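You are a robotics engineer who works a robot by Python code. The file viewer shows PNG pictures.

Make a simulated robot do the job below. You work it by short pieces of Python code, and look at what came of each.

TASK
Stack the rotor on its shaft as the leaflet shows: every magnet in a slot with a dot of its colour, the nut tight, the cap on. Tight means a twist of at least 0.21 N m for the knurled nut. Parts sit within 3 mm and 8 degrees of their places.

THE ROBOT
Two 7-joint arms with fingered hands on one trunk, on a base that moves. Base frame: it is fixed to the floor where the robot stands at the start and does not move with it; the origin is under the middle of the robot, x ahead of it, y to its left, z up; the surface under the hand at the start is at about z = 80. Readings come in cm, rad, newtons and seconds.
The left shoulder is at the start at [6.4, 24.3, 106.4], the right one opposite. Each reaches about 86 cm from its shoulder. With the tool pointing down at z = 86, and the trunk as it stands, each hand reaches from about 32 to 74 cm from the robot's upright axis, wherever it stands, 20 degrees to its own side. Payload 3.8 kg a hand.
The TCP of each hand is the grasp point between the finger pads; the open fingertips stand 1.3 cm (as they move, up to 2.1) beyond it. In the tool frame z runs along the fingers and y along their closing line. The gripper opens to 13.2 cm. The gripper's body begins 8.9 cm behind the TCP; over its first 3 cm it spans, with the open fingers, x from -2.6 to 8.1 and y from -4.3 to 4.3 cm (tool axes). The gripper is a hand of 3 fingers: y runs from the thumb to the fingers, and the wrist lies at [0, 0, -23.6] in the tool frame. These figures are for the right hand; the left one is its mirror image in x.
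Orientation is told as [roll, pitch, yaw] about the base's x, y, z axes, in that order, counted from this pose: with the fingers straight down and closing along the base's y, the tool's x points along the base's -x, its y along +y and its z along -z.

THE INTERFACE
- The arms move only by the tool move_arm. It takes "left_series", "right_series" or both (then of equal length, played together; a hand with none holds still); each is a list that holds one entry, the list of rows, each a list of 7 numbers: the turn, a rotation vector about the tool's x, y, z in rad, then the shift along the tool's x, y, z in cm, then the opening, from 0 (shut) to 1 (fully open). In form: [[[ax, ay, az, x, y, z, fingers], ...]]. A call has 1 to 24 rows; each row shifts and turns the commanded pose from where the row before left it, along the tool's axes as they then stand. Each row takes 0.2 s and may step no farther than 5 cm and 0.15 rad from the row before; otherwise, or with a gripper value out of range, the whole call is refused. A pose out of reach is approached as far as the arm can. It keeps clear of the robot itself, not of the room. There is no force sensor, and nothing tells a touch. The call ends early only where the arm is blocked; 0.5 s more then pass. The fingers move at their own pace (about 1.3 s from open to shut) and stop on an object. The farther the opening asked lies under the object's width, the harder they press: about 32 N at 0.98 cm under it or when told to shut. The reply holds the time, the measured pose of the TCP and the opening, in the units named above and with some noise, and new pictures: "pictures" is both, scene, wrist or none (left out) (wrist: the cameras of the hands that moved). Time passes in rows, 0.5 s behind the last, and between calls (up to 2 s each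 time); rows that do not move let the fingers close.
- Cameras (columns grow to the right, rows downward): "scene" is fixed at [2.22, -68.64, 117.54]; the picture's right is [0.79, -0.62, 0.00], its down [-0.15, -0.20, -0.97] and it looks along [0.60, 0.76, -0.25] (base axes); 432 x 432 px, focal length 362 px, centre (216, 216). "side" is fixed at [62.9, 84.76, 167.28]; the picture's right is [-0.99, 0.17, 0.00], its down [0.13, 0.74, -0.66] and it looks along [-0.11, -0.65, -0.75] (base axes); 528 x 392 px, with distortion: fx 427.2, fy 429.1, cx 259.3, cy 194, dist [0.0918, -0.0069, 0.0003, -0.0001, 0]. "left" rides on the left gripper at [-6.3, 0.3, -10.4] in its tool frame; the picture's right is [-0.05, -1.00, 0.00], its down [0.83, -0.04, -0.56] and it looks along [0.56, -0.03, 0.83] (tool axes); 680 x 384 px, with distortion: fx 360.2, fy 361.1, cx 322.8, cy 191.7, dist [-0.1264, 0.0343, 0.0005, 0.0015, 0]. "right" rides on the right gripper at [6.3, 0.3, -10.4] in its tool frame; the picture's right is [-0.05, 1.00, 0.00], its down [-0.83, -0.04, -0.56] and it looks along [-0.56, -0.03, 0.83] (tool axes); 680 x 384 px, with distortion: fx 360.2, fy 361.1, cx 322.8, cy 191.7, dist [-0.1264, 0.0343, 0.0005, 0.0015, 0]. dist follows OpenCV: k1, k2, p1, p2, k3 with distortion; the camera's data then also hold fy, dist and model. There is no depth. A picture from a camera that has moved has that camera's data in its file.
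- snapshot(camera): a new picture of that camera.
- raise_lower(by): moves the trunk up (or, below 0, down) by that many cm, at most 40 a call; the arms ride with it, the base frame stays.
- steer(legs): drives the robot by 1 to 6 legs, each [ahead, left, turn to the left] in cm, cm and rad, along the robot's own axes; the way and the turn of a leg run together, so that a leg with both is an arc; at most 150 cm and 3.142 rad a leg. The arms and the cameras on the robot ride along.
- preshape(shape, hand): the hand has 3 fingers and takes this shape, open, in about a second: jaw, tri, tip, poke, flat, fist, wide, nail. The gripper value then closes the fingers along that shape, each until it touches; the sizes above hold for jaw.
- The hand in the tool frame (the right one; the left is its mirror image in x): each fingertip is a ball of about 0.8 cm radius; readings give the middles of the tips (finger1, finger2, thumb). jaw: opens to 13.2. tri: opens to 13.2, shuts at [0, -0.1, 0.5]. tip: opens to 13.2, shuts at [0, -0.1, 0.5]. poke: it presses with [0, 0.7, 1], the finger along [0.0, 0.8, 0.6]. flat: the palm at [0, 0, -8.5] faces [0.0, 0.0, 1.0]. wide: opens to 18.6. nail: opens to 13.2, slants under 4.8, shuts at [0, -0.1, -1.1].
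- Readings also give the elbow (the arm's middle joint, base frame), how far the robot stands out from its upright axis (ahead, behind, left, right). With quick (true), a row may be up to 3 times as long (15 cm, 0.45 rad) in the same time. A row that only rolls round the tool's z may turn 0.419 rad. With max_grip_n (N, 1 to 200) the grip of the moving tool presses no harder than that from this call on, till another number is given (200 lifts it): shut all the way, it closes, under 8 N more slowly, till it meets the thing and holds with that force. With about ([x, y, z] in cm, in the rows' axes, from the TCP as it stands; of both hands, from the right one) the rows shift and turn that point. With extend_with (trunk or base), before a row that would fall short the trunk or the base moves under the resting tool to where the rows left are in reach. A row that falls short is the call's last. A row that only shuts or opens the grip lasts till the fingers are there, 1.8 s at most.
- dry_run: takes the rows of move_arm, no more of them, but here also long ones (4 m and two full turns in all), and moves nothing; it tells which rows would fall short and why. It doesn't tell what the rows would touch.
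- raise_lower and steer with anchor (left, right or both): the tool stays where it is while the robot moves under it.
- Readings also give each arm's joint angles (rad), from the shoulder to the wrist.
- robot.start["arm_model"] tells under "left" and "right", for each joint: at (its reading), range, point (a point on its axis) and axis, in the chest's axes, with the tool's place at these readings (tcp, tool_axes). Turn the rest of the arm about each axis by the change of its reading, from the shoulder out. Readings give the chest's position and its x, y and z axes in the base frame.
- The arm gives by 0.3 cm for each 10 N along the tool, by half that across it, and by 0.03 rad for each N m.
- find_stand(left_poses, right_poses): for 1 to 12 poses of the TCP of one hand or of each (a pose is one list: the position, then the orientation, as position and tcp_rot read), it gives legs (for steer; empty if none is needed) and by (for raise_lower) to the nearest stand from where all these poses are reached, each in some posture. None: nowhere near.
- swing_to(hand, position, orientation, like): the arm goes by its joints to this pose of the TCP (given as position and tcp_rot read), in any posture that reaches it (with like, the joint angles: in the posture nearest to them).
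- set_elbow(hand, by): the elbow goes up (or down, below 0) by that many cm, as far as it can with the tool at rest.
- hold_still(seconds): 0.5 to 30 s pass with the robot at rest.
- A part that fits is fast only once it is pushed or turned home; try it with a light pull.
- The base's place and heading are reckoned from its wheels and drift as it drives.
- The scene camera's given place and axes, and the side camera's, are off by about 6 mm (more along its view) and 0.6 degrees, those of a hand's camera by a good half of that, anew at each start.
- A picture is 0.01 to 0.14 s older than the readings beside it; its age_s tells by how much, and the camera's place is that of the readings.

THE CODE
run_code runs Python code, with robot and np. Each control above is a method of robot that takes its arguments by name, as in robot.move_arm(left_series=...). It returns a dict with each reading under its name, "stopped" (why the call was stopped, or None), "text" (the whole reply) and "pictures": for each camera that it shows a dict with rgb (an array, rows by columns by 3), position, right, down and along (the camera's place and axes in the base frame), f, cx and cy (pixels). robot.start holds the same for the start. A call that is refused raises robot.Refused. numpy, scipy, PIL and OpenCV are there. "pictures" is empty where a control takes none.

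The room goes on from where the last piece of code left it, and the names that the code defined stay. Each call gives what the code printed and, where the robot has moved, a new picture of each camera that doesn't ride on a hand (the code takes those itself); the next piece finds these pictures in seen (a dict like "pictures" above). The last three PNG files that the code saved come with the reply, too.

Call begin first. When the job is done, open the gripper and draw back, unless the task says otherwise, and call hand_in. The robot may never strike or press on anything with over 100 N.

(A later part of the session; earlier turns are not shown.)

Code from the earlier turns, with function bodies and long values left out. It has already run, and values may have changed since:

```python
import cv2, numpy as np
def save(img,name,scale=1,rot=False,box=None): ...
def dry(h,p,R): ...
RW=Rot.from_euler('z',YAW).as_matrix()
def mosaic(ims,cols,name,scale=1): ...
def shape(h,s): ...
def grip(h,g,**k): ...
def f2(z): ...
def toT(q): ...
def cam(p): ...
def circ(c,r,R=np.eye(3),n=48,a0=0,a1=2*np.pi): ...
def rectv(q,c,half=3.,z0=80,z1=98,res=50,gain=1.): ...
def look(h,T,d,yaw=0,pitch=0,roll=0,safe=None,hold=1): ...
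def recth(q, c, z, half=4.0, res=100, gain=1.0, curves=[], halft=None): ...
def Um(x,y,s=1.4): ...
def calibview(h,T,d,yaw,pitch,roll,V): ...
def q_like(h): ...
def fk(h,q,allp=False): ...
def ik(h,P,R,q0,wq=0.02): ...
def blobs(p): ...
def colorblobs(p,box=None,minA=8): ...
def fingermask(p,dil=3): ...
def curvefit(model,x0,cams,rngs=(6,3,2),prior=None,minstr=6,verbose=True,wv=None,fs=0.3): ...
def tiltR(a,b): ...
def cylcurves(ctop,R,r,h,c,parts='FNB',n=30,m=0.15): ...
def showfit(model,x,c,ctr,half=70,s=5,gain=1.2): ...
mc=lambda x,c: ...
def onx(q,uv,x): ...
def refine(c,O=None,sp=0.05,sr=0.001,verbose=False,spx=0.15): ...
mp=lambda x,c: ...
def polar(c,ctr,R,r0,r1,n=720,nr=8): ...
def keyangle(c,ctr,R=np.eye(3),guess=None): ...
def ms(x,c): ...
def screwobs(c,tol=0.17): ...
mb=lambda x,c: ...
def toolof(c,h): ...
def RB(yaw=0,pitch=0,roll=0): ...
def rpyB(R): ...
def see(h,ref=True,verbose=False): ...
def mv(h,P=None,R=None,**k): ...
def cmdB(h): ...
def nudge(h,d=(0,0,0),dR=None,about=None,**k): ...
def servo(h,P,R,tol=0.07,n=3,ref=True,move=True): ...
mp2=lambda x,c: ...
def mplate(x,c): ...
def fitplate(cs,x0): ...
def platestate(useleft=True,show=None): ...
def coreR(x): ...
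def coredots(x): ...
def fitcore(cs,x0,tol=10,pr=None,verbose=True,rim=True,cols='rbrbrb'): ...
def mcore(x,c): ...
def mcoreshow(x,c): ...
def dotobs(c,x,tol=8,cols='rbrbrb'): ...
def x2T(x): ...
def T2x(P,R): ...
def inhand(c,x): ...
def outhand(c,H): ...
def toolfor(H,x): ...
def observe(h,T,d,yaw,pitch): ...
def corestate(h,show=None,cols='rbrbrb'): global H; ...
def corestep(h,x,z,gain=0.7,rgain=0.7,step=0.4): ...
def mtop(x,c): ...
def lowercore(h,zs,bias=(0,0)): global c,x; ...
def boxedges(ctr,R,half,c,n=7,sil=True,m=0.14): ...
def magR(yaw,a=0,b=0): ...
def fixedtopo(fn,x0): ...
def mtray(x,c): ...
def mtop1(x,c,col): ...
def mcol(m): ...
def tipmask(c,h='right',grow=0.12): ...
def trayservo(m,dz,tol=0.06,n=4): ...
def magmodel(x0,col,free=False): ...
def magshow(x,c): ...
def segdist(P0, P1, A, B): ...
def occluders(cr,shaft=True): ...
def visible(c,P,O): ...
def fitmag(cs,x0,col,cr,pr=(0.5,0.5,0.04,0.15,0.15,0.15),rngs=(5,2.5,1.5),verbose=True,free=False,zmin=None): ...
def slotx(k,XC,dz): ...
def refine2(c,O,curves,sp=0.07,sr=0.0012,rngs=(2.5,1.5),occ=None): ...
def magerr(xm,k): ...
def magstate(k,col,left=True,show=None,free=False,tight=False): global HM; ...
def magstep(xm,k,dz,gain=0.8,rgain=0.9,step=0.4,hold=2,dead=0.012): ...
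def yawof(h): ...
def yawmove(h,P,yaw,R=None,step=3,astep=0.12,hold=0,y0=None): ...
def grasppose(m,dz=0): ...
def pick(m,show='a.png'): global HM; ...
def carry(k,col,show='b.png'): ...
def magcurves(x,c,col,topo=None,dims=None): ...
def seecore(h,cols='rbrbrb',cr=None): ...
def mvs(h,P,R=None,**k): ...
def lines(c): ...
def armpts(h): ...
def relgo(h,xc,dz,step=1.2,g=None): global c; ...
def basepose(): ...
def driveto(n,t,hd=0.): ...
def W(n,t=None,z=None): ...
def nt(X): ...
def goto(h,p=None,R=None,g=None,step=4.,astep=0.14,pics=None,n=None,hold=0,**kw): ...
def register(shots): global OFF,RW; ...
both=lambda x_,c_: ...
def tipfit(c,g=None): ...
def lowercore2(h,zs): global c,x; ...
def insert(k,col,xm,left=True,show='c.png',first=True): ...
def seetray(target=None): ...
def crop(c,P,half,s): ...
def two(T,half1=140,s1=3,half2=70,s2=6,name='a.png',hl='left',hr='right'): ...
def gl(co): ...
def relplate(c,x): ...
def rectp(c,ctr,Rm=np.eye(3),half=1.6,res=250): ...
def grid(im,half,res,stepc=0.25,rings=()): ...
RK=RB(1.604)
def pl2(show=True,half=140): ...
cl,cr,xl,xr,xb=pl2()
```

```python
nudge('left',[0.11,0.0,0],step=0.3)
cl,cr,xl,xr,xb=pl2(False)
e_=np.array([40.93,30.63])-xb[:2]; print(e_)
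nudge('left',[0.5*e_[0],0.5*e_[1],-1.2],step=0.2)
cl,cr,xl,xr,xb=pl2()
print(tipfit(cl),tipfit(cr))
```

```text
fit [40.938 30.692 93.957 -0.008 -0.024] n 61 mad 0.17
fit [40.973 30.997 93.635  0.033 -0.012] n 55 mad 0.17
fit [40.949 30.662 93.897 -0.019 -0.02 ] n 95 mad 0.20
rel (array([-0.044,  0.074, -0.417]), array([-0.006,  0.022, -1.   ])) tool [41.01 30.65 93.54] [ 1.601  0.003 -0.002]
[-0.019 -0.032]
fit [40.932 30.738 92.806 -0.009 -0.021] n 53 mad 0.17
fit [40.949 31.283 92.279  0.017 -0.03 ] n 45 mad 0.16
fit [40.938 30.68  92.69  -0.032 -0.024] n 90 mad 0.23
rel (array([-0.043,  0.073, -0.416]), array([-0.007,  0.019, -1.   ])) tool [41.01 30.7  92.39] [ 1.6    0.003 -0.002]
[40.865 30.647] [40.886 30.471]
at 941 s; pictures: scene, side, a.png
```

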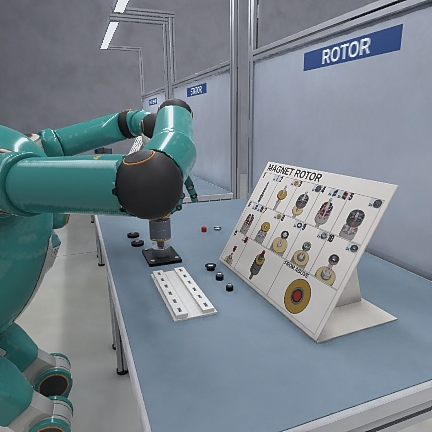

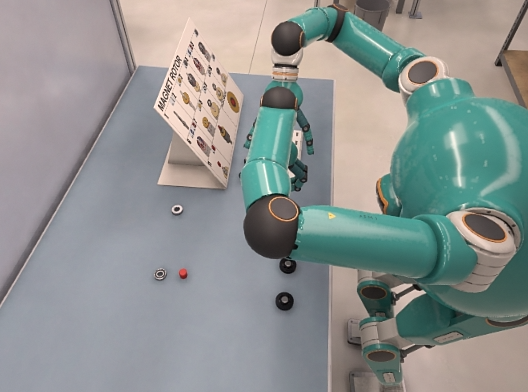

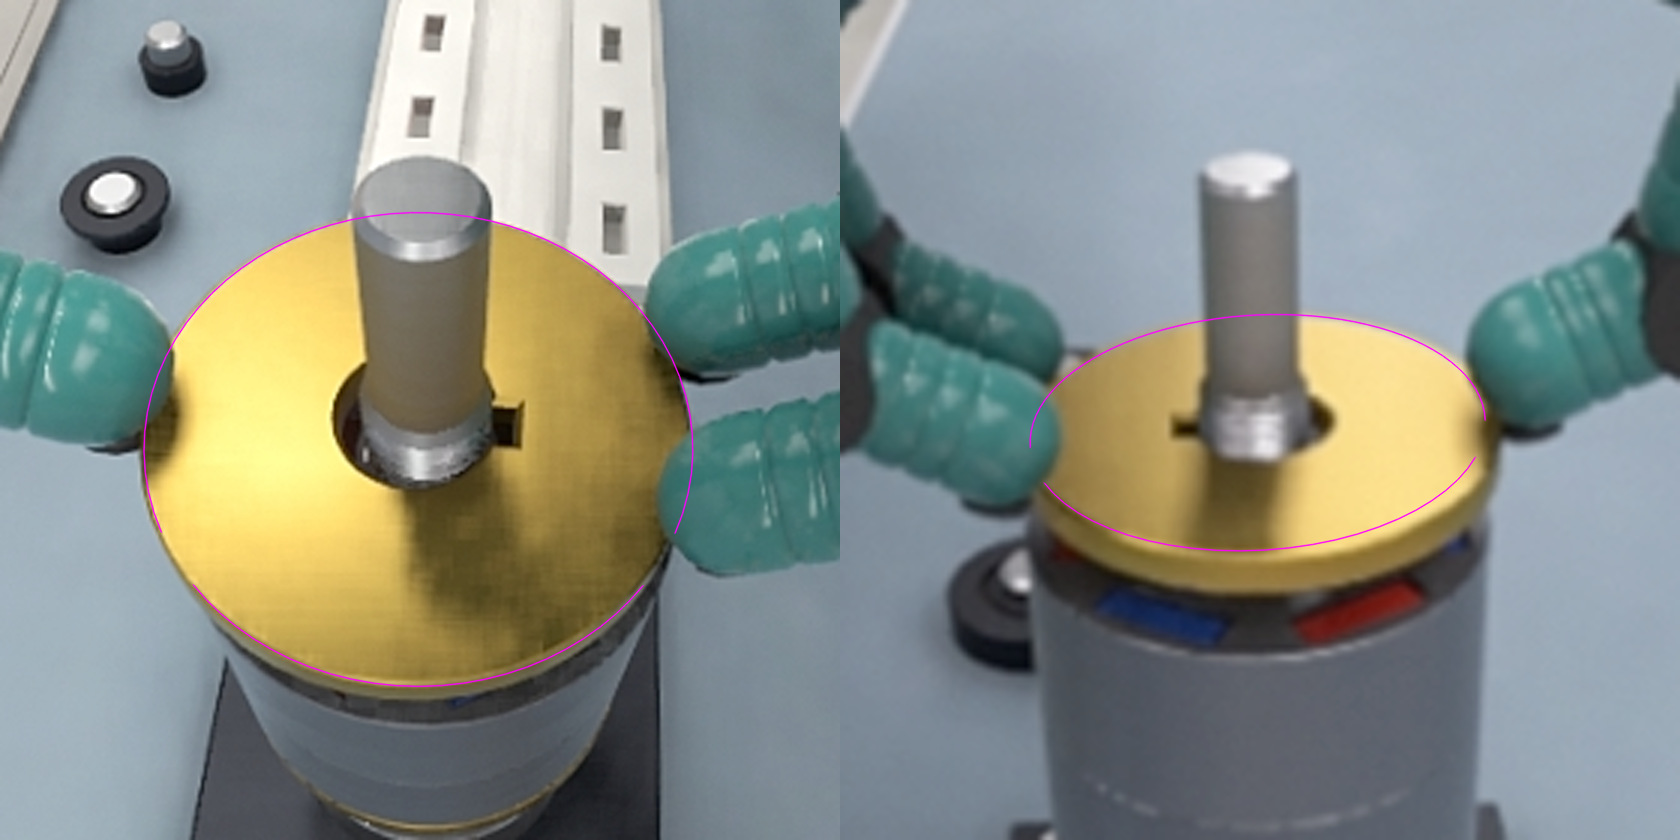

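```python
nudge('left',[-0.04,-0.05,-0.3],step=0.15)
cl,cr,xl,xr,xb=pl2(False)
tl=tipfit(cl); print(tl, tl-xl[:2])
e_=tl-xl[:2]
nudge('left',[0.5*e_[0],0.5*e_[1],-0.35],step=0.12)
cl,cr,xl,xr,xb=pl2()
print(tipfit(cl),tipfit(cr))
```

```text
fit [40.929 30.663 92.56  -0.001 -0.024] n 54 mad 0.16
fit [40.881 31.242 91.98   0.031 -0.034] n 43 mad 0.19
fit [40.956 30.609 92.441 -0.027 -0.013] n 89 mad 0.26
rel (array([-0.036,  0.071, -0.405]), array([ 0.002,  0.02 , -1.   ])) tool [41.   30.63 92.16] [ 1.6    0.004 -0.003]
[40.933 30.567] [ 0.003 -0.096]
fit [40.924 30.589 92.202  0.072 -0.001] n 53 mad 0.17
fit [40.948 30.64  91.922  0.099  0.018] n 52 mad 0.14
fit [40.922 30.529 92.087  0.052  0.003] n 82 mad 0.26
rel (array([-0.043,  0.041, -0.39 ]), array([ 0.075,  0.001, -0.997])) tool [40.97 30.55 91.81] [ 1.601  0.003 -0.003]
[40.948 30.656] [40.914 30.4  ]
at 943 s; pictures: scene, side, a.png
```

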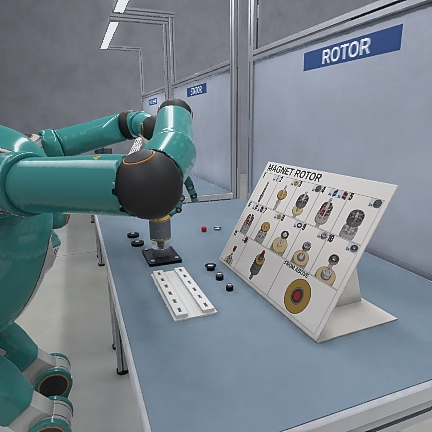

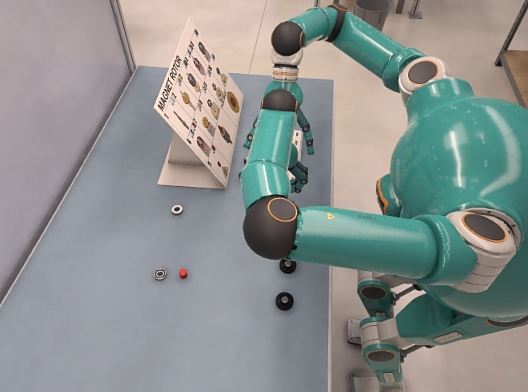

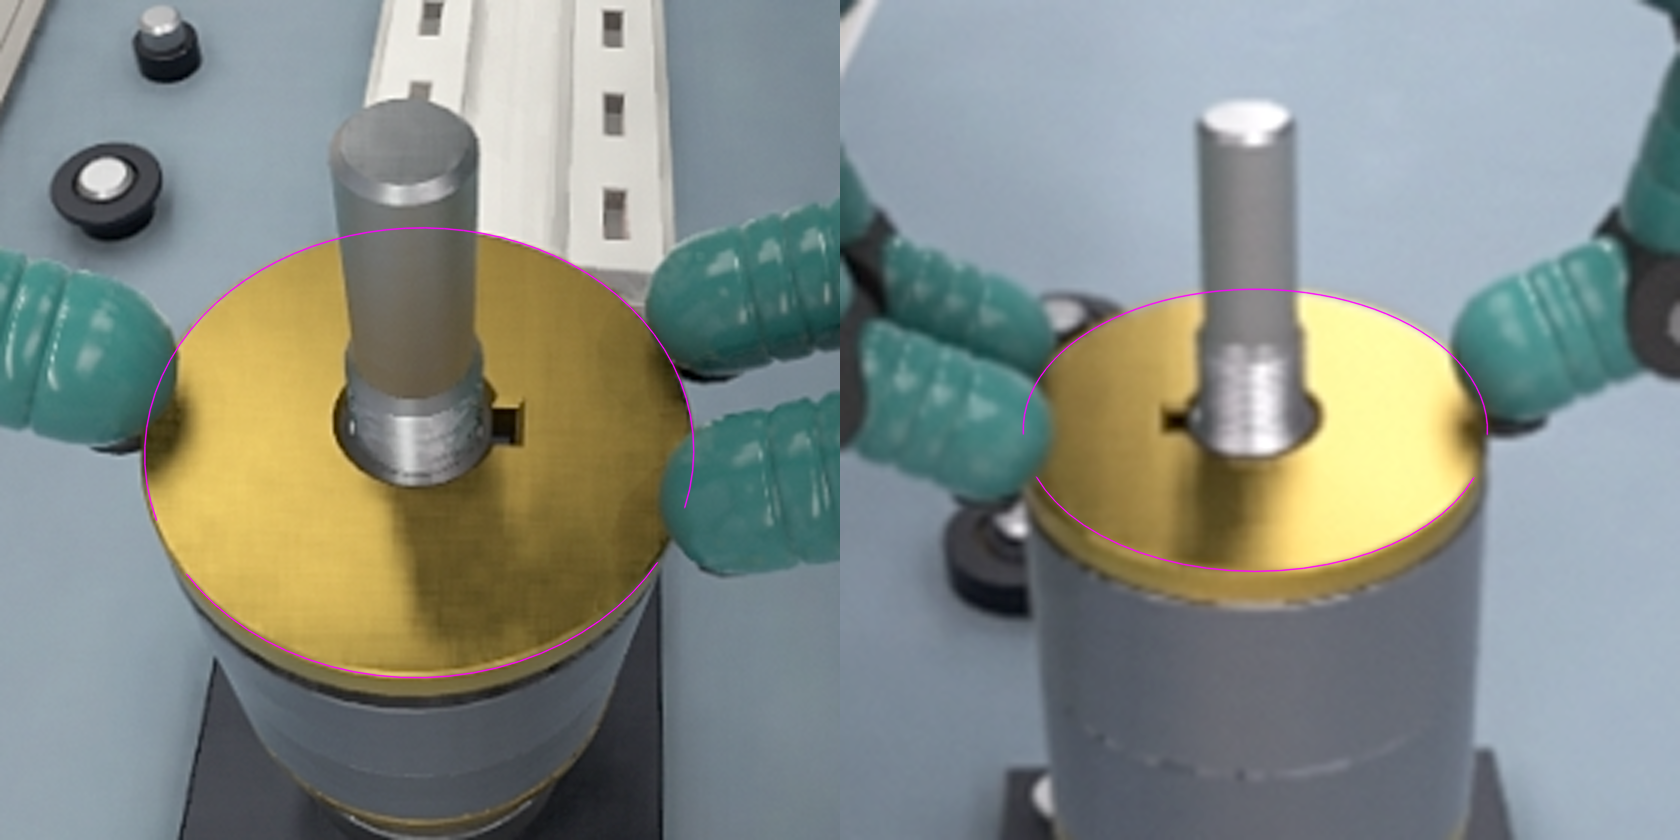

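```python
nudge('left',[0,0.08,0],step=0.15)
nudge('left',[0,0,-0.18],step=0.1)
cl,cr,xl,xr,xb=pl2()
print(tipfit(cl),tipfit(cr))
```

```text
fit [40.944 30.6   91.981  0.039  0.013] n 54 mad 0.18
fit [40.932 30.807 91.655  0.056  0.013] n 50 mad 0.21
fit [40.964 30.548 91.874  0.017  0.017] n 90 mad 0.24
rel (array([-0.044,  0.013, -0.423]), array([ 0.043, -0.014, -0.999])) tool [40.96 30.56 91.56] [ 1.6    0.003 -0.003]
[40.954 30.557] [40.91  30.419]
at 944 s; pictures: scene, side, a.png
```

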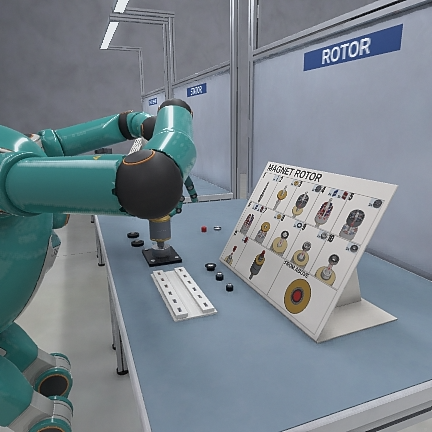

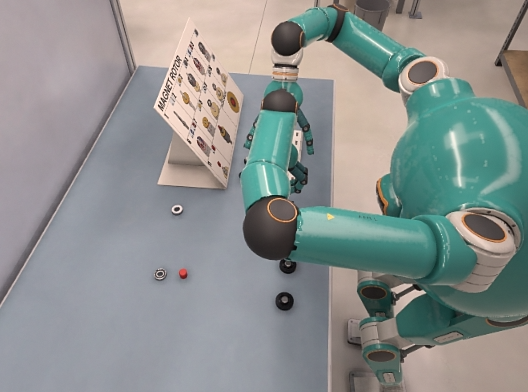

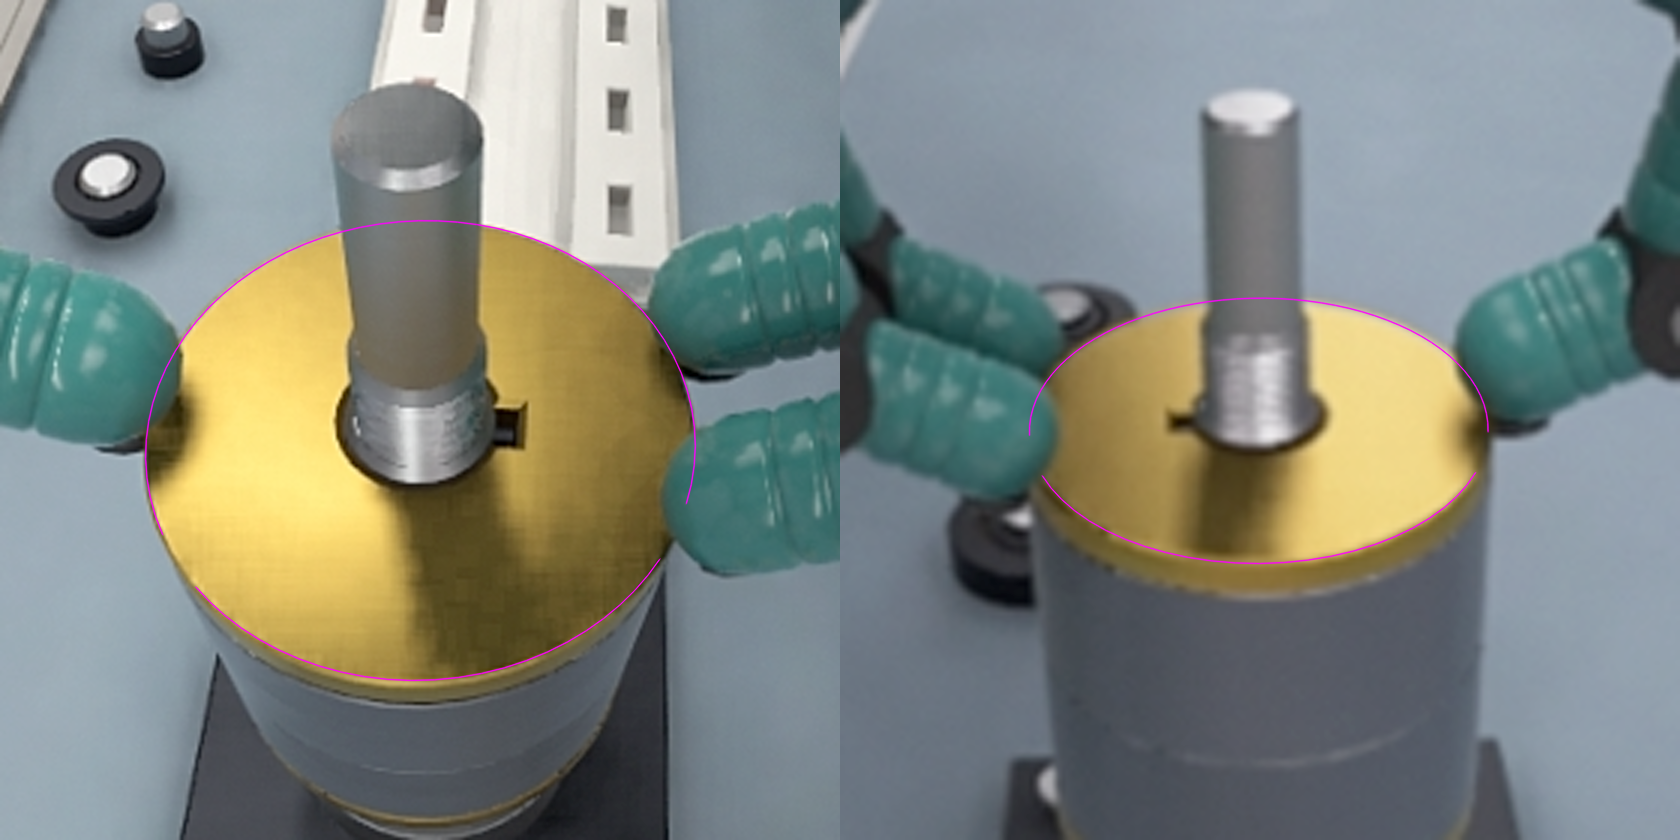

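```python
grip('left',0.42)
nudge('left',[0,0,1.0],step=0.3)
nudge('left',[0,0,2.0],step=0.6)
grip('left',1.0)
cl=see('left'); cr=see('right')
xl=fitplate([cl],[40.94,30.6,91.87,0,0]); xr=fitplate([cr],xl); xb=fitplate([cl,cr],xl)
a=crop(cl,[40.94,30.6,91.5],105,4)[::-1,::-1]; b=crop(cr,[40.94,30.6,91.5],70,6)[::-1,::-1]
mosaic([a,b],2,'a.png')
```

```text
fit [40.978 30.585 91.791 -0.02  -0.003] n 70 mad 0.13
fit [40.867 30.451 91.827  0.014 -0.004] n 71 mad 0.13
fit [40.983 30.592 91.811 -0.011  0.01 ] n 128 mad 0.28
at 949 s; pictures: scene, side, a.png
```

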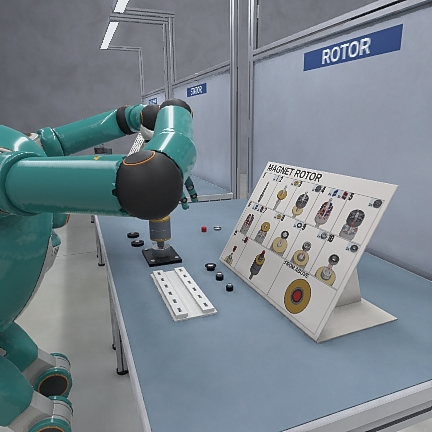

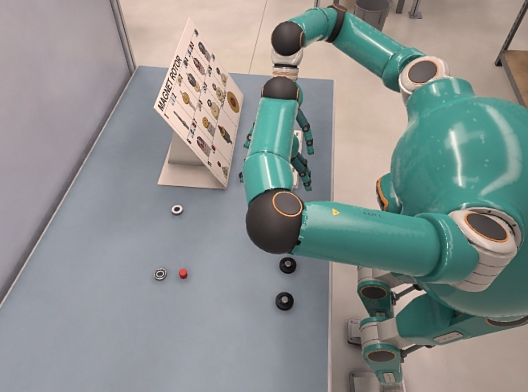

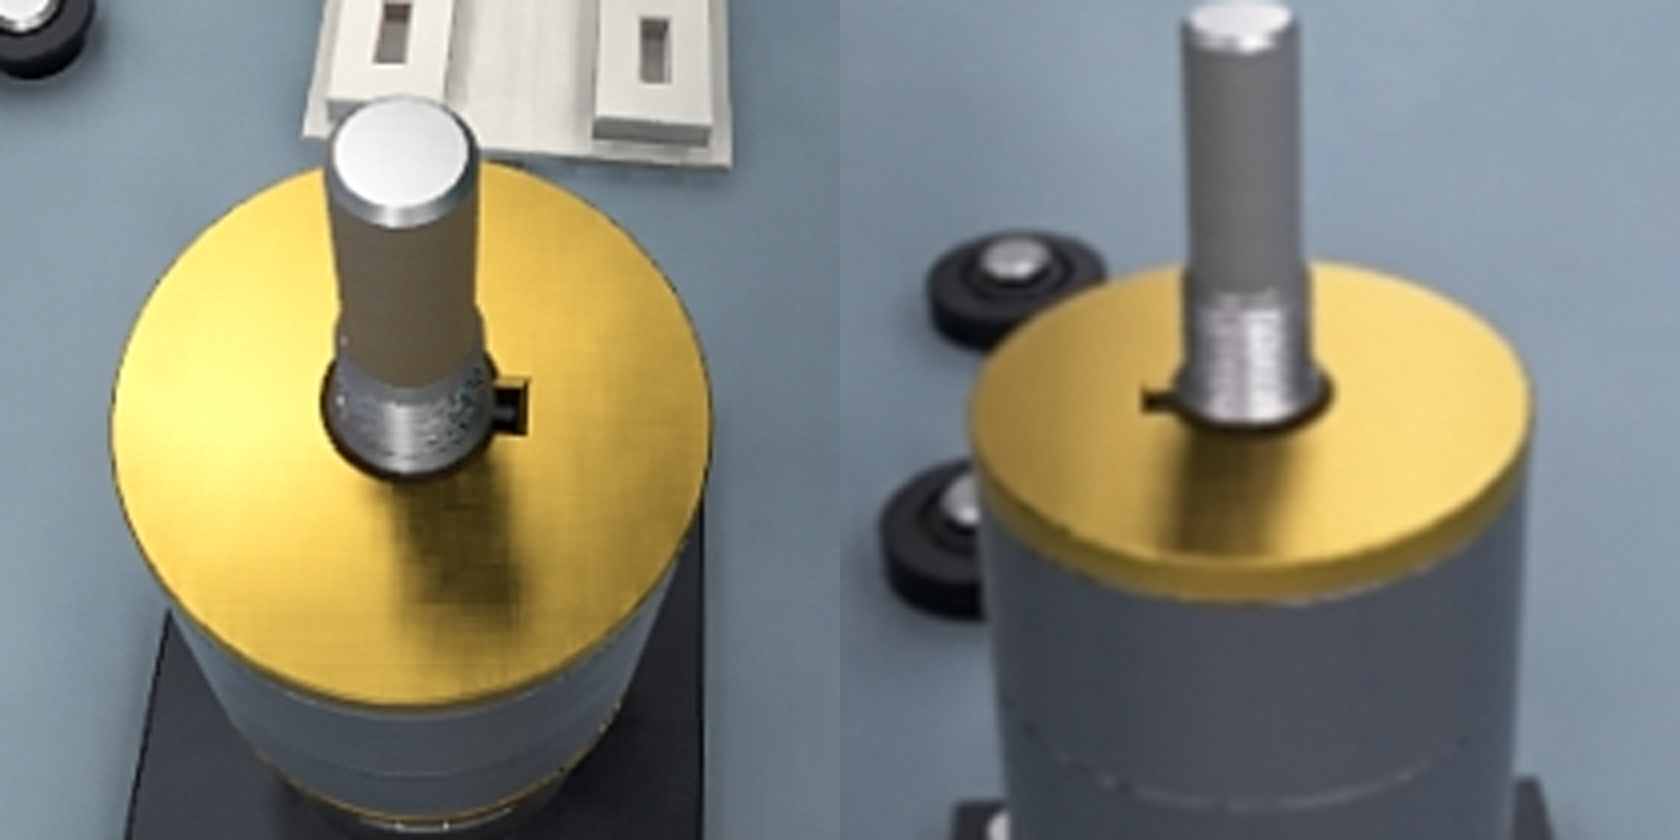

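```python
mv('left',[41,30.6,101],RK,step=1.5)
mvs('left',[41,46,102],RB(1.57,0.3))
mvs('right',[40,14,102],RB(0.8,-0.5))
shape('right','jaw')
mvs('right',[48,3,97],RB(0.0,-0.55))
cr=see('right',ref=False)
save(cr['rgb'],'a.png',2.7,rot=True)
```

```text
at 955 s; pictures: scene, side, a.png
```

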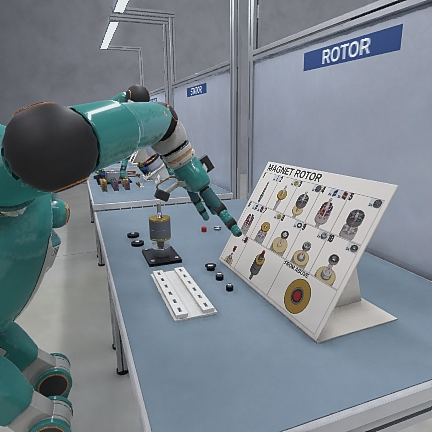

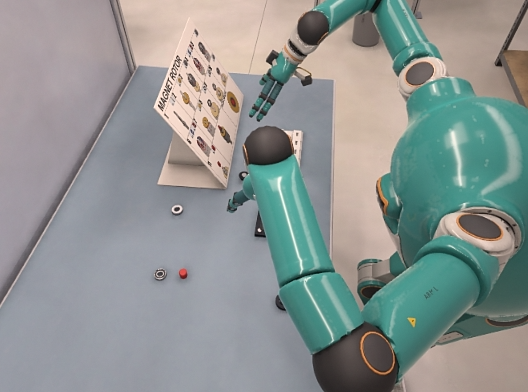

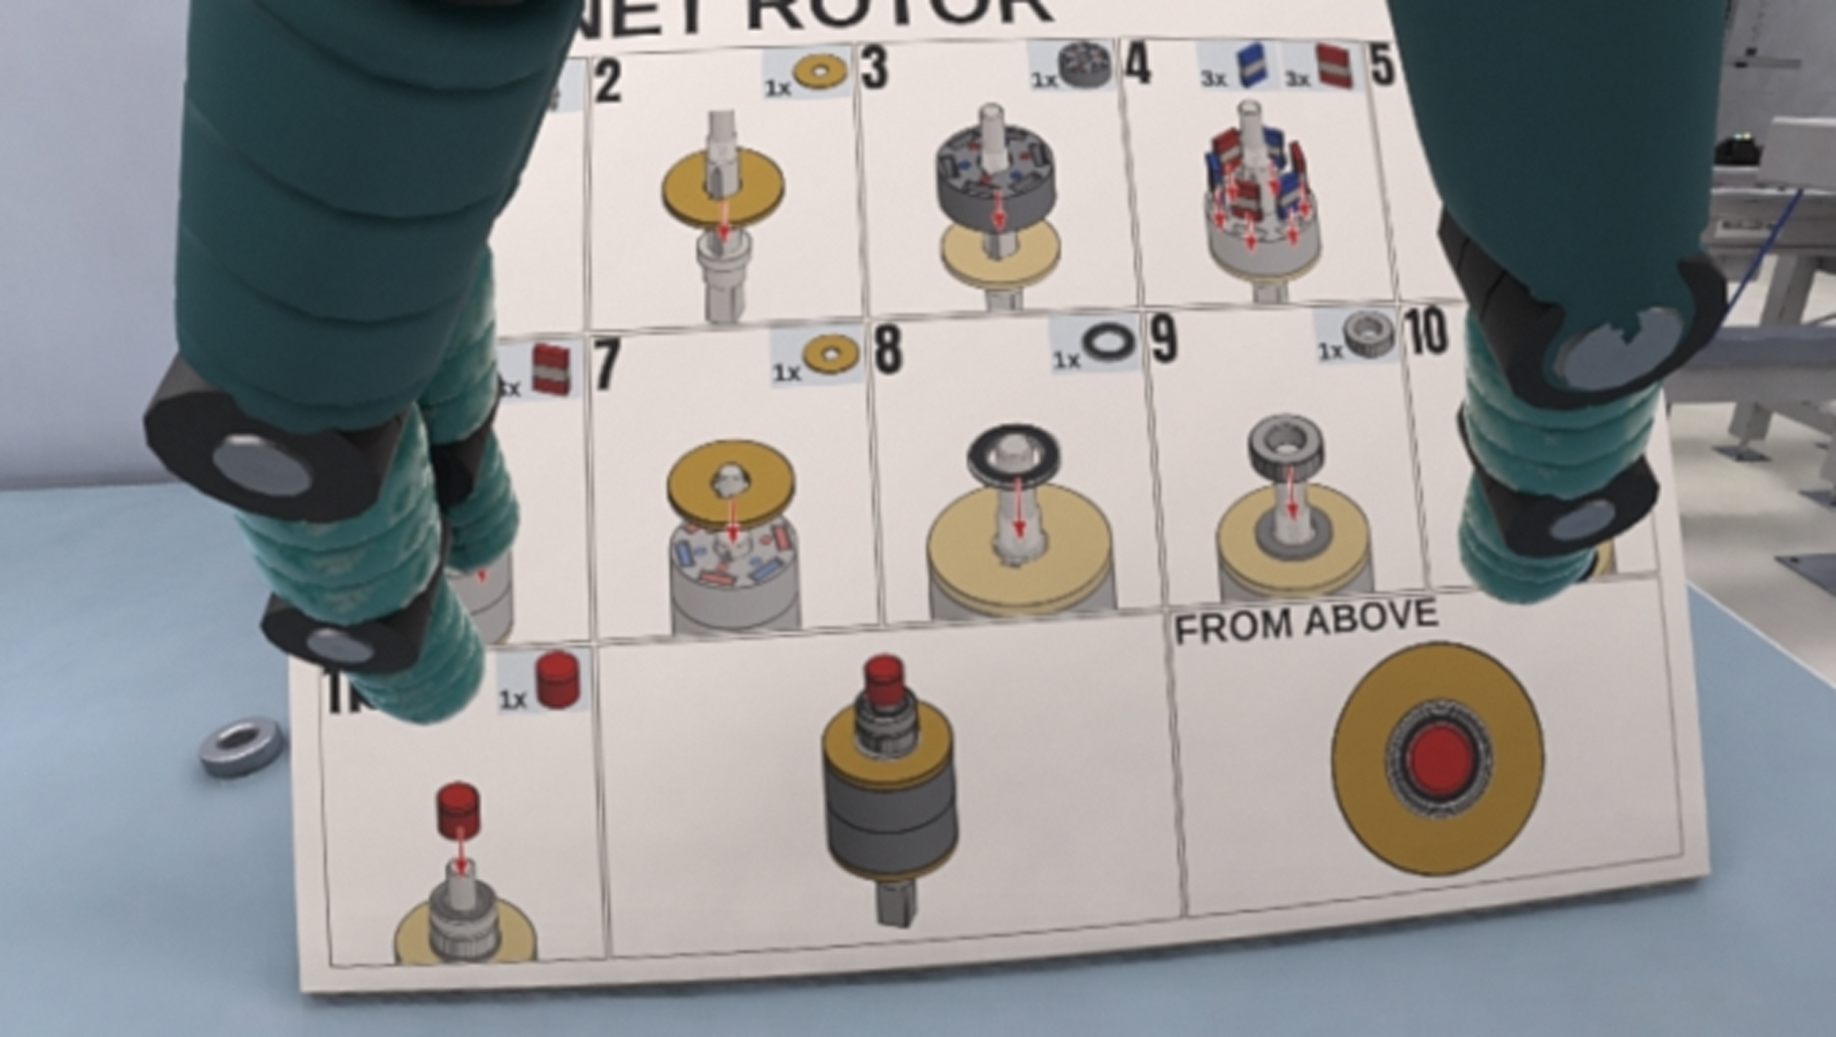

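```python
mvs('right',[48,15,96],RB(0.0,-0.1))
mvs('right',[50.9,17.1,86],RB(0.0))
cr=see('right')
mvs('left',[52,40,100],RB(1.57,0.5))
print(dry('left',W(np.array([52,29,85.])),RW@RB(1.57,0.6))['text'])
save(cr['rgb'],'a.png',2.7,rot=True)
```

```text
every row is in reach
left fingertips at the last pose, as now bent (base frame): [[51.1, 15.4, 84.0], [50.5, 13.5, 85.5], [65.1, 10.2, 85.0]]
at 959 s; pictures: scene, side, a.png
```

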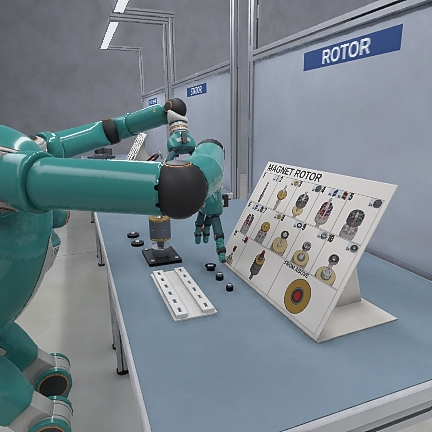

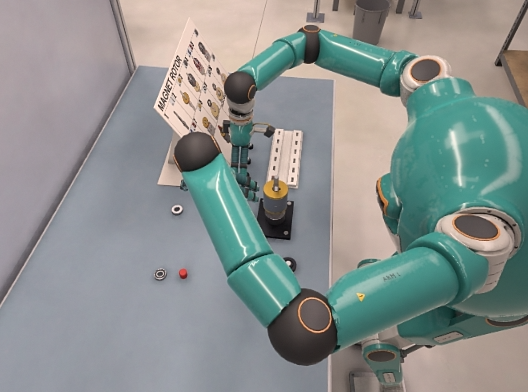

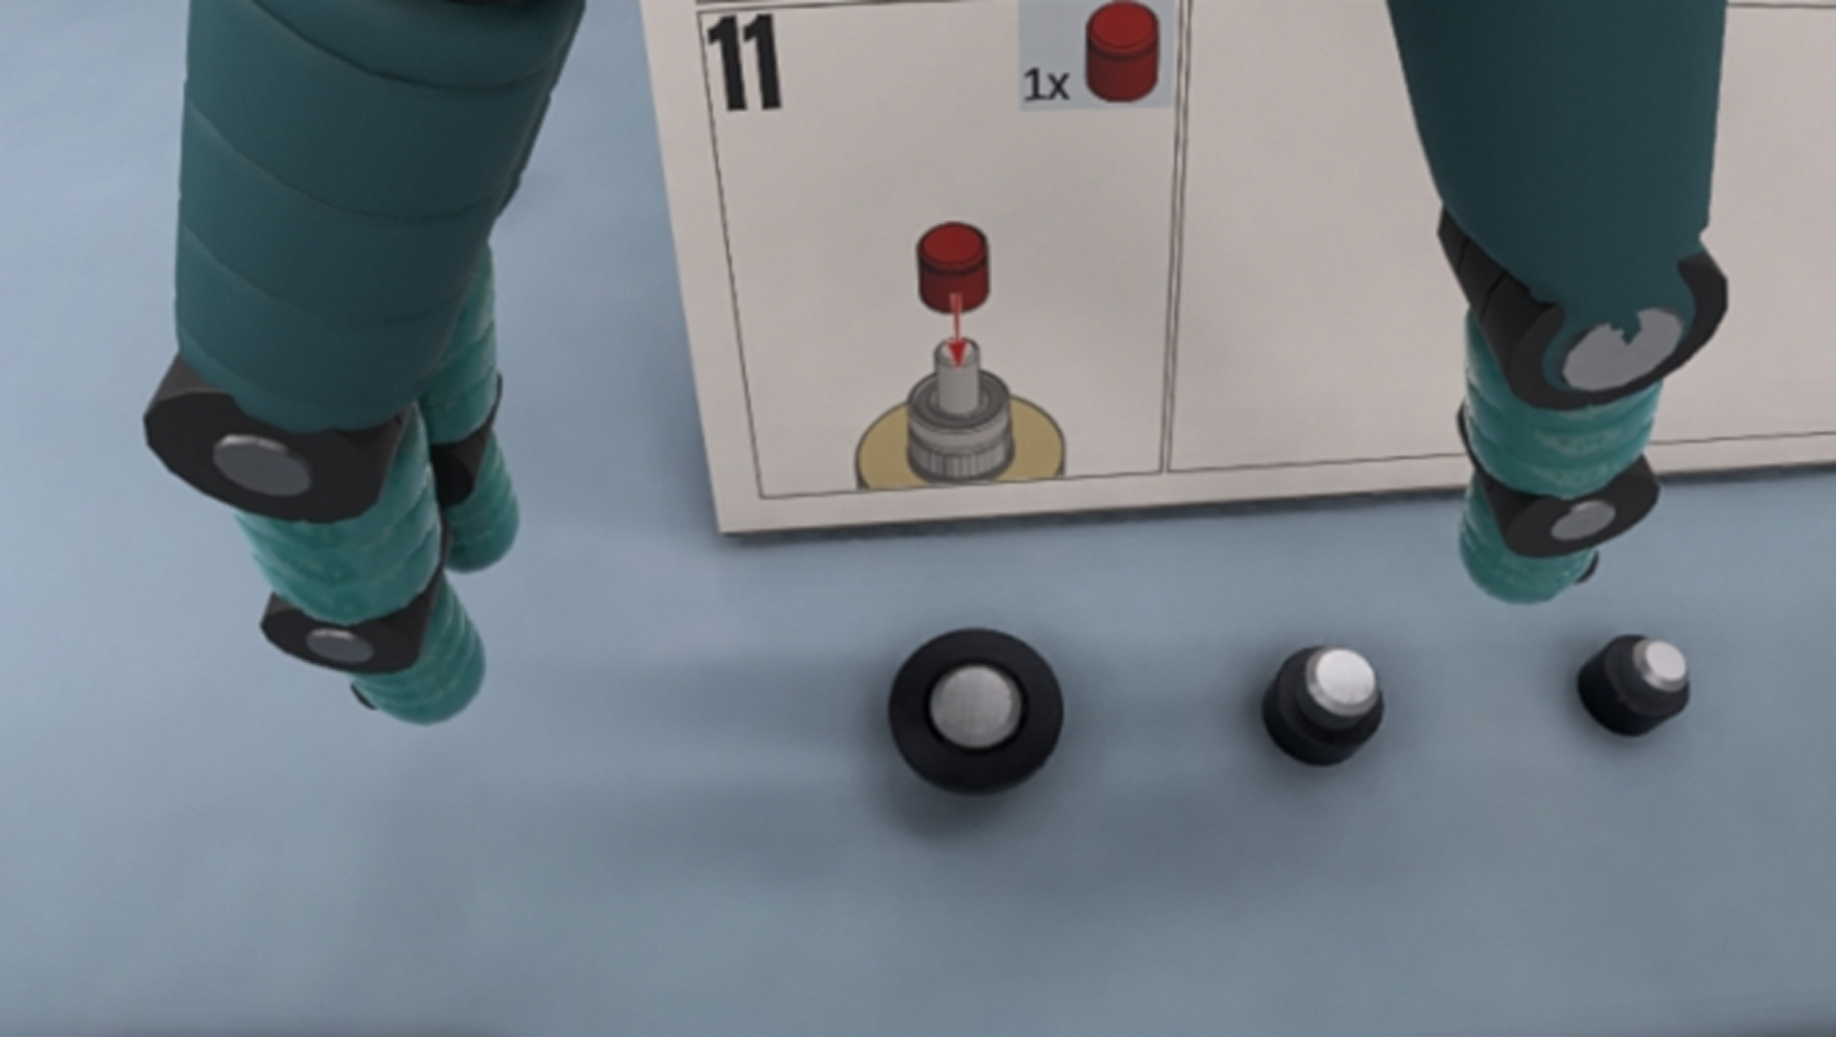

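```python
crw=cr
mvs('right',[50.9,17.1,90],RB(0.0))
grip('right',0.35)
mvs('left',[55,34,92],RB(1.57,0.65))
mvs('left',[55,29.5,84.5],RB(1.5,0.7))
cl=see('left'); cr=see('right')
a=crop(cl,[50.9,17.1,81.3],60,7)[::-1,::-1]; b=crop(crw,[50.9,17.1,81.3],60,7)[::-1,::-1]
mosaic([a,b],2,'a.png')
print(np.round(cl['position'],1))
import dis as _d
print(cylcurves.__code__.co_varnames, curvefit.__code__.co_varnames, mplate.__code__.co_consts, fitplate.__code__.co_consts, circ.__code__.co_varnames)
o=mplate(xb,cl); print(type(o),len(o),[type(k) for k in o],[np.shape(k) if not isinstance(k,tuple) else [np.shape(j) for j in k] for k in o])
```

```text
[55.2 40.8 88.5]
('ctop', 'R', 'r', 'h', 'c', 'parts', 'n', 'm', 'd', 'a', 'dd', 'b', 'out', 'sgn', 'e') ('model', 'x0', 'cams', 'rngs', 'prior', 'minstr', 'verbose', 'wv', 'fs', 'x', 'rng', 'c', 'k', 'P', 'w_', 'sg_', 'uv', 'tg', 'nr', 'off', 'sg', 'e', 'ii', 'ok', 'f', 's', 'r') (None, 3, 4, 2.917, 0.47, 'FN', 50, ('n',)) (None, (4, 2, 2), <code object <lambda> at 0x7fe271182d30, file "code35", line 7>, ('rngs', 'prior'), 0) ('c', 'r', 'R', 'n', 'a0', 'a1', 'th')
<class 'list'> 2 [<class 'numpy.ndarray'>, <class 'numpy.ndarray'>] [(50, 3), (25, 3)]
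at 964 s; pictures: scene, side, a.png
```

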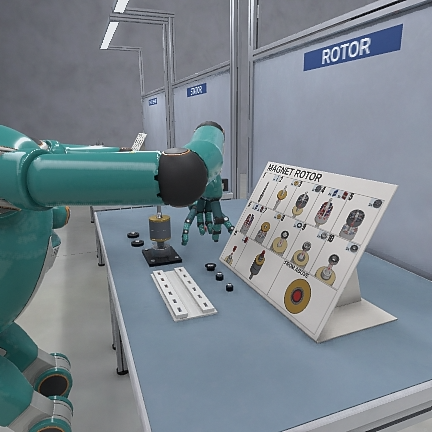

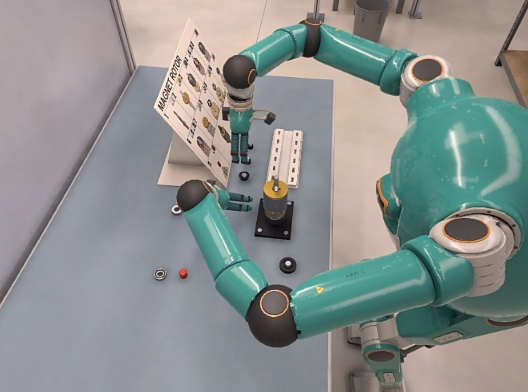

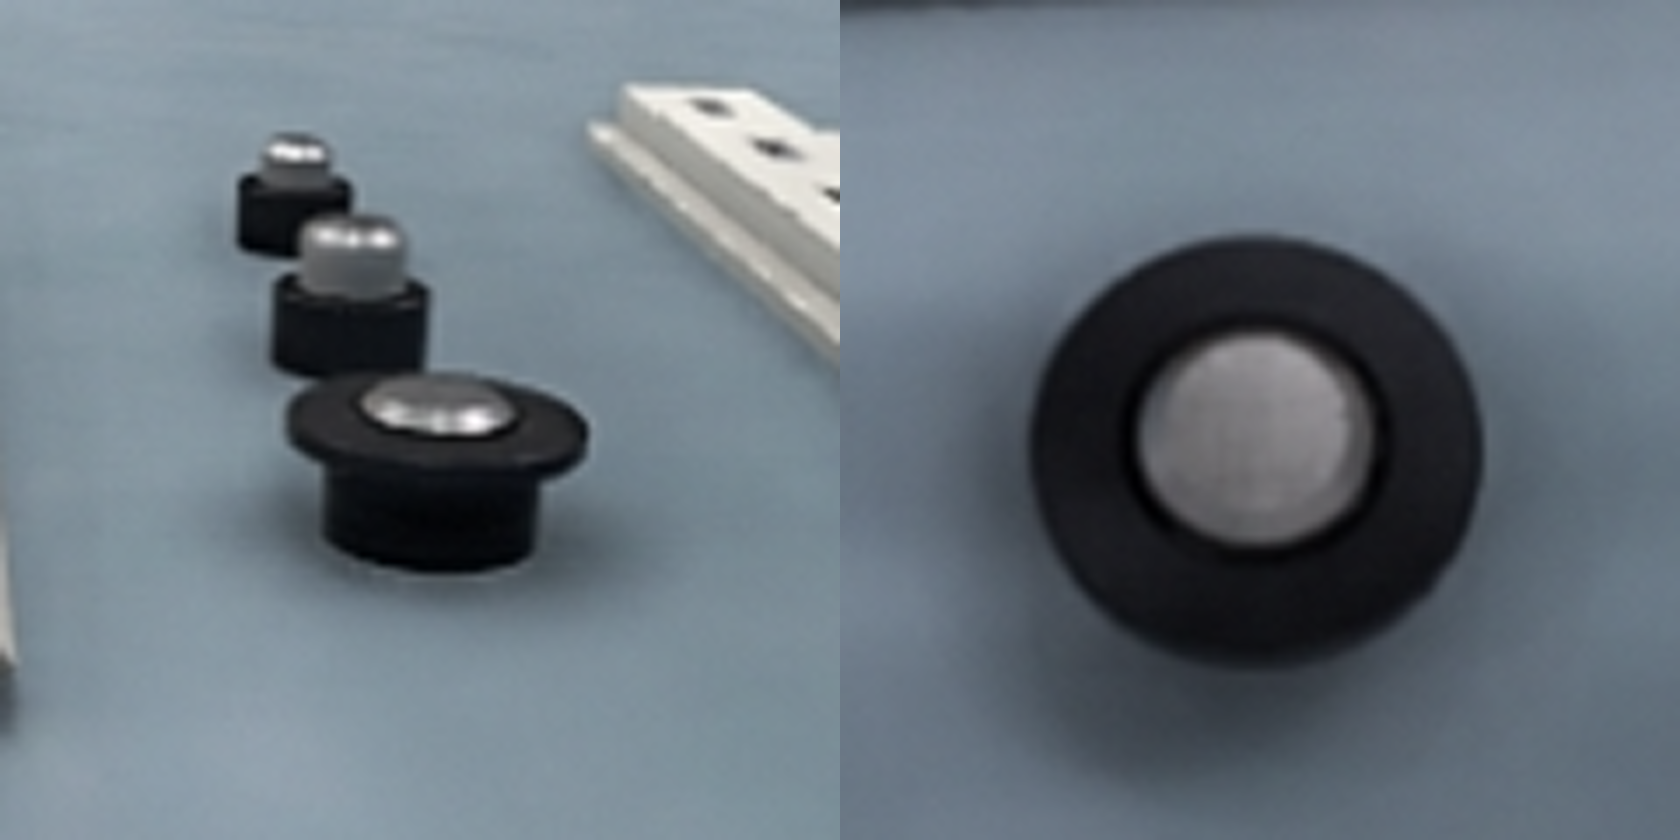

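```python
def mw0(x,c): return cylcurves(x[:3],np.eye(3),x[3],0.2,c,'FB',n=40)
xw=curvefit(mw0,np.array([51.0,17.1,81.3,1.47]),[crw,cr,cl],rngs=(6,3,2))
print(xw)
a=showfit(mw0,xw,cl,xw[:3],half=45,s=6); b=showfit(mw0,xw,crw,xw[:3],half=45,s=6); d_=showfit(mw0,xw,cr,xw[:3],half=45,s=6)
mosaic([np.array(a),np.array(b),np.array(d_)],3,'a.png')
```

```text
71.838],
        [159.616, 163.724, 172.501],
        [158.999, 163.552, 172.492]],

       [[ 38.539,  64.66 ,  69.659],
        [ 37.608,  64.056,  69.002],
        [ 36.454,  63.562,  68.346],
        ...,
        [159.452, 163.39 , 172.005],
        [159.727, 163.781, 172.283],
        [159.552, 163.775, 172.554]]], shape=(384, 680, 3), dtype=float32)}, 0, array([ True,  True,  True,  True,  True,  True,  True,  True,  True,  True,  True,  True,  True,  True,  True,  True,  True,  True,  True,  True,  True,
        True,  True,  True,  True, False,  True,  True,  True,  True,  True,  True,  True,  True,  True,  True,  True,  True,  True,  True]), array([[248.637, 186.751],
       [248.869, 187.275],
       [249.279, 187.747],
       [249.615, 188.288],
       [250.239, 188.671],
       [250.736, 189.333],
       [251.542, 189.756],
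       [252.41 , 190.248],
       [253.415, 190.678],
       [254.501, 191.141],
       [255.705, 191.532],
       [256.999, 191.885],
       [258.362, 192.251],
       [259.779, 192.667],
       [261.239, 193.177],
       [262.776, 193.586],
       [264.372, 193.898],
       [265.997, 194.244],
       [267.673, 194.353],
       [269.361, 194.423],
       [271.048, 194.526],
       [272.756, 193.809],
       [274.407, 193.84 ],
       [276.032, 193.566],
       [277.61 , 193.259],
       [280.732, 194.113],
       [282.197, 194.036],
       [283.578, 193.792],
       [284.858, 193.412],
       [286.131, 193.383],
       [287.43 , 193.654],
       [288.65 , 193.749],
       [289.799, 193.717],
       [289.604, 191.214],
       [290.236, 190.883],
       [290.64 , 190.44 ],
       [290.986, 190.116],
       [291.167, 189.792],
       [291.315, 189.409]]), array([[ 0.992, -0.129],
       [ 0.965, -0.261],
       [ 0.877, -0.481],
       [ 0.772, -0.636],
       [ 0.673, -0.739],
       [ 0.588, -0.809],
       [ 0.515, -0.857],
       [ 0.454, -0.891],
       [ 0.402, -0.916],
       [ 0.357, -0.934],
       [ 0.317, -0.948],
       [ 0.282, -0.959],
       [ 0.25 , -0.968],
       [ 0.221, -0.975],
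       [ 0.194, -0.981],
       [ 0.169, -0.986],
       [ 0.145, -0.989],
       [ 0.122, -0.993],
       [ 0.099, -0.995],
       [ 0.077, -0.997],
       [ 0.054, -0.999],
       [ 0.032, -0.999],
       [ 0.009, -1.   ],
       [-0.014, -1.   ],
       [-0.039, -0.999],
       [-0.092, -0.996],
       [-0.122, -0.993],
       [-0.155, -0.988],
       [-0.191, -0.982],
       [-0.232, -0.973],
       [-0.279, -0.96 ],
       [-0.334, -0.942],
       [-0.4  , -0.917],
       [-0.478, -0.879],
       [-0.572, -0.82 ],
       [-0.683, -0.73 ],
       [-0.806, -0.591],
       [-0.923, -0.386],
       [-0.966, -0.259]])), ({'position': array([55.165, 40.792, 88.453]), 'right': array([ 0.999, -0.028, -0.023]), 'down': array([ 0.015, -0.283,  0.959]), 'along': array([-0.033, -0.959, -0.282]), 'f': 360.2, 'cx': 322.8, 'cy': 191.7, 'fy': 361.1, 'dist': array([-0.126,  0.034,  0.001,  0.002,  0.   ]), 'model': 'radial', 'age_s': 0.035, 'rgb': array([[[ 13,  17,  24],
        [ 12,  16,  22],
        [ 15,  19,  25],
        ...,
        [113, 129, 141],
        [113, 129, 142],
        [112, 129, 140]],

       [[ 14,  18,  24],
        [ 14,  18,  24],
        [ 15,  19,  25],
        ...,
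        [111, 127, 138],
        [113, 128, 140],
        [111, 126, 137]],

       [[ 15,  19,  24],
        [ 15,  19,  24],
        [ 16,  20,  25],
        ...,
        [111, 126, 137],
        [110, 125, 136],
        [111, 126, 137]],

       ...,

       [[ 38,  65,  70],
        [ 37,  64,  69],
        [ 37,  65,  70],
        ...,
        [160, 163, 172],
        [160, 164, 173],
        [159, 164, 173]],

       [[ 39,  65,  70],
        [ 37,  64,  69],
        [ 36,  64,  68],
        ...,
        [159, 163, 171],
        [160, 164, 173],
        [158, 163, 172]],

       [[ 39,  65,  70],
        [ 38,  64,  69],
        [ 36,  63,  68],
        ...,
        [159, 163, 172],
        [160, 164, 172],
        [160, 164, 173]]], shape=(384, 680, 3), dtype=uint8), 'tcp': (array([60.93, 12.26, 84.64]), array([[-0.277, -0.935, -0.223],
       [-0.712,  0.356, -0.605],
       [ 0.645, -0.008, -0.764]])), 'h': 'left', 'w': 13.12, 'tips': array([[-1.13,  7.48,  0.61],
       [ 1.24,  7.38,  0.56],
       [-0.02, -7.52,  0.41]]), 'cmd': (array([60.878, 12.228, 84.5  ]), array([[-0.273, -0.934, -0.23 ],
       [-0.714,  0.357, -0.602],
       [ 0.644,  0.   , -0.765]])), 'q': [1.751, 0.859, -1.201, 1.492, -1.204, 0.997, 0.777], 'P': array([55.021, 29.531, 84.656]), 'R': array([[-0.06 , -0.997, -0.039],
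       [-0.761,  0.071, -0.645],
       [ 0.646, -0.009, -0.764]]), '_fm': array([[False, False, False, ..., False, False, False],
       [False, False, False, ..., False, False, False],
       [False, False, False, ..., False, False, False],
       ...,
       [ True,  True,  True, ..., False, False, False],
       [ True,  True,  True, ..., False, False, False],
       [ True,  True,  True, ..., False, False, False]], shape=(384, 680)), '_f': array([[[ 13.13 ,  17.13 ,  23.566],
        [ 13.176,  17.179,  23.283],
        [ 14.443,  18.61 ,  24.551],
        ...,
        [112.605, 128.489, 140.37 ],
        [112.658, 128.487, 140.704],
        [112.104, 128.211, 139.763]],

       [[ 13.957,  17.957,  23.899],
        [ 14.086,  18.089,  23.946],
        [ 14.718,  18.887,  24.606],
        ...,
        [111.692, 127.301, 138.742],
        [112.079, 127.383, 139.077],
        [111.601, 126.88 , 138.211]],

       [[ 15.056,  19.057,  24.226],
        [ 15.046,  19.076,  24.216],
        [ 15.241,  19.493,  24.522],
        ...,
        [110.999, 126.113, 137.282],
        [110.47 , 125.498, 136.614],
        [110.441, 125.444, 136.5  ]],

       ...,

       [[ 37.778,  64.667,  69.669],
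        [ 37.168,  64.273,  69.25 ],
        [ 36.779,  64.356,  69.359],
        ...,
        [160.051, 163.364, 172.193],
        [159.672, 163.725, 172.665],
        [159.172, 163.832, 172.718]],

       [[ 38.267,  64.664,  69.66 ],
        [ 37.275,  64.165,  69.055],
        [ 36.452,  63.973,  68.561],
        ...,
        [159.696, 163.421, 171.838],
        [159.616, 163.724, 172.501],
        [158.999, 163.552, 172.492]],

       [[ 38.539,  64.66 ,  69.659],
        [ 37.608,  64.056,  69.002],
        [ 36.454,  63.562,  68.346],
        ...,
        [159.452, 163.39 , 172.005],
        [159.727, 163.781, 172.283],
        [159.552, 163.775, 172.554]]], shape=(384, 680, 3), dtype=float32)}, 1, array([ True,  True,  True,  True,  True,  True, False, False, False, False,  True, False, False,  True,  True,  True,  True,  True,  True,  True]), array([[291.687, 186.678],
       [291.609, 185.67 ],
       [291.166, 184.354],
       [289.857, 183.2  ],
       [288.081, 181.962],
       [285.817, 180.766],
       [269.401, 180.628],
       [259.669, 180.807],
       [256.949, 181.162],
       [253.895, 179.102],
       [251.769, 179.876],
       [250.189, 180.966],
       [249.119, 182.162],
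       [248.706, 183.326]]), array([[-0.954,  0.3  ],
       [-0.868,  0.497],
       [-0.676,  0.736],
       [-0.523,  0.852],
       [-0.41 ,  0.912],
       [-0.323,  0.946],
       [-0.046,  0.999],
       [ 0.117,  0.993],
       [ 0.188,  0.982],
       [ 0.279,  0.96 ],
       [ 0.399,  0.917],
       [ 0.567,  0.824],
       [ 0.79 ,  0.613],
       [ 0.904,  0.428]]))])
Traceback (most recent call last):
  File "code120", line 4, in <module>
    a=showfit(mw0,xw,cl,xw[:3],half=45,s=6); b=showfit(mw0,xw,crw,xw[:3],half=45,s=6); d_=showfit(mw0,xw,cr,xw[:3],half=45,s=6)
  File "code30", line 50, in showfit
    u=proj(c,np.array(ctr,float));box=(u[0]-half,u[1]-half,u[0]+half,u[1]+half);box=[int(round(b)) for b in box];box[2]=box[0]+2*half;box[3]=box[1]+2*half
             ~~~~~~~~^^^^^^^^^^^
ValueError: setting an array element with a sequence. The requested array has an inhomogeneous shape after 1 dimensions. The detected shape was (2,) + inhomogeneous part.
at 964 s; pictures: none, as the robot has not moved
```

```python
def cf(*a_,**k_): return curvefit(*a_,**k_)[0]
xw=xw[0]; print(xw)
a=showfit(mw0,xw,cl,xw[:3],half=45,s=6); b=showfit(mw0,xw,crw,xw[:3],half=45,s=6); d_=showfit(mw0,xw,cr,xw[:3],half=45,s=6)
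mosaic([np.array(a),np.array(b),np.array(d_)],3,'a.png')
```

```text
[50.714 17.086 81.288  1.486]
at 964 s; pictures: a.png
```

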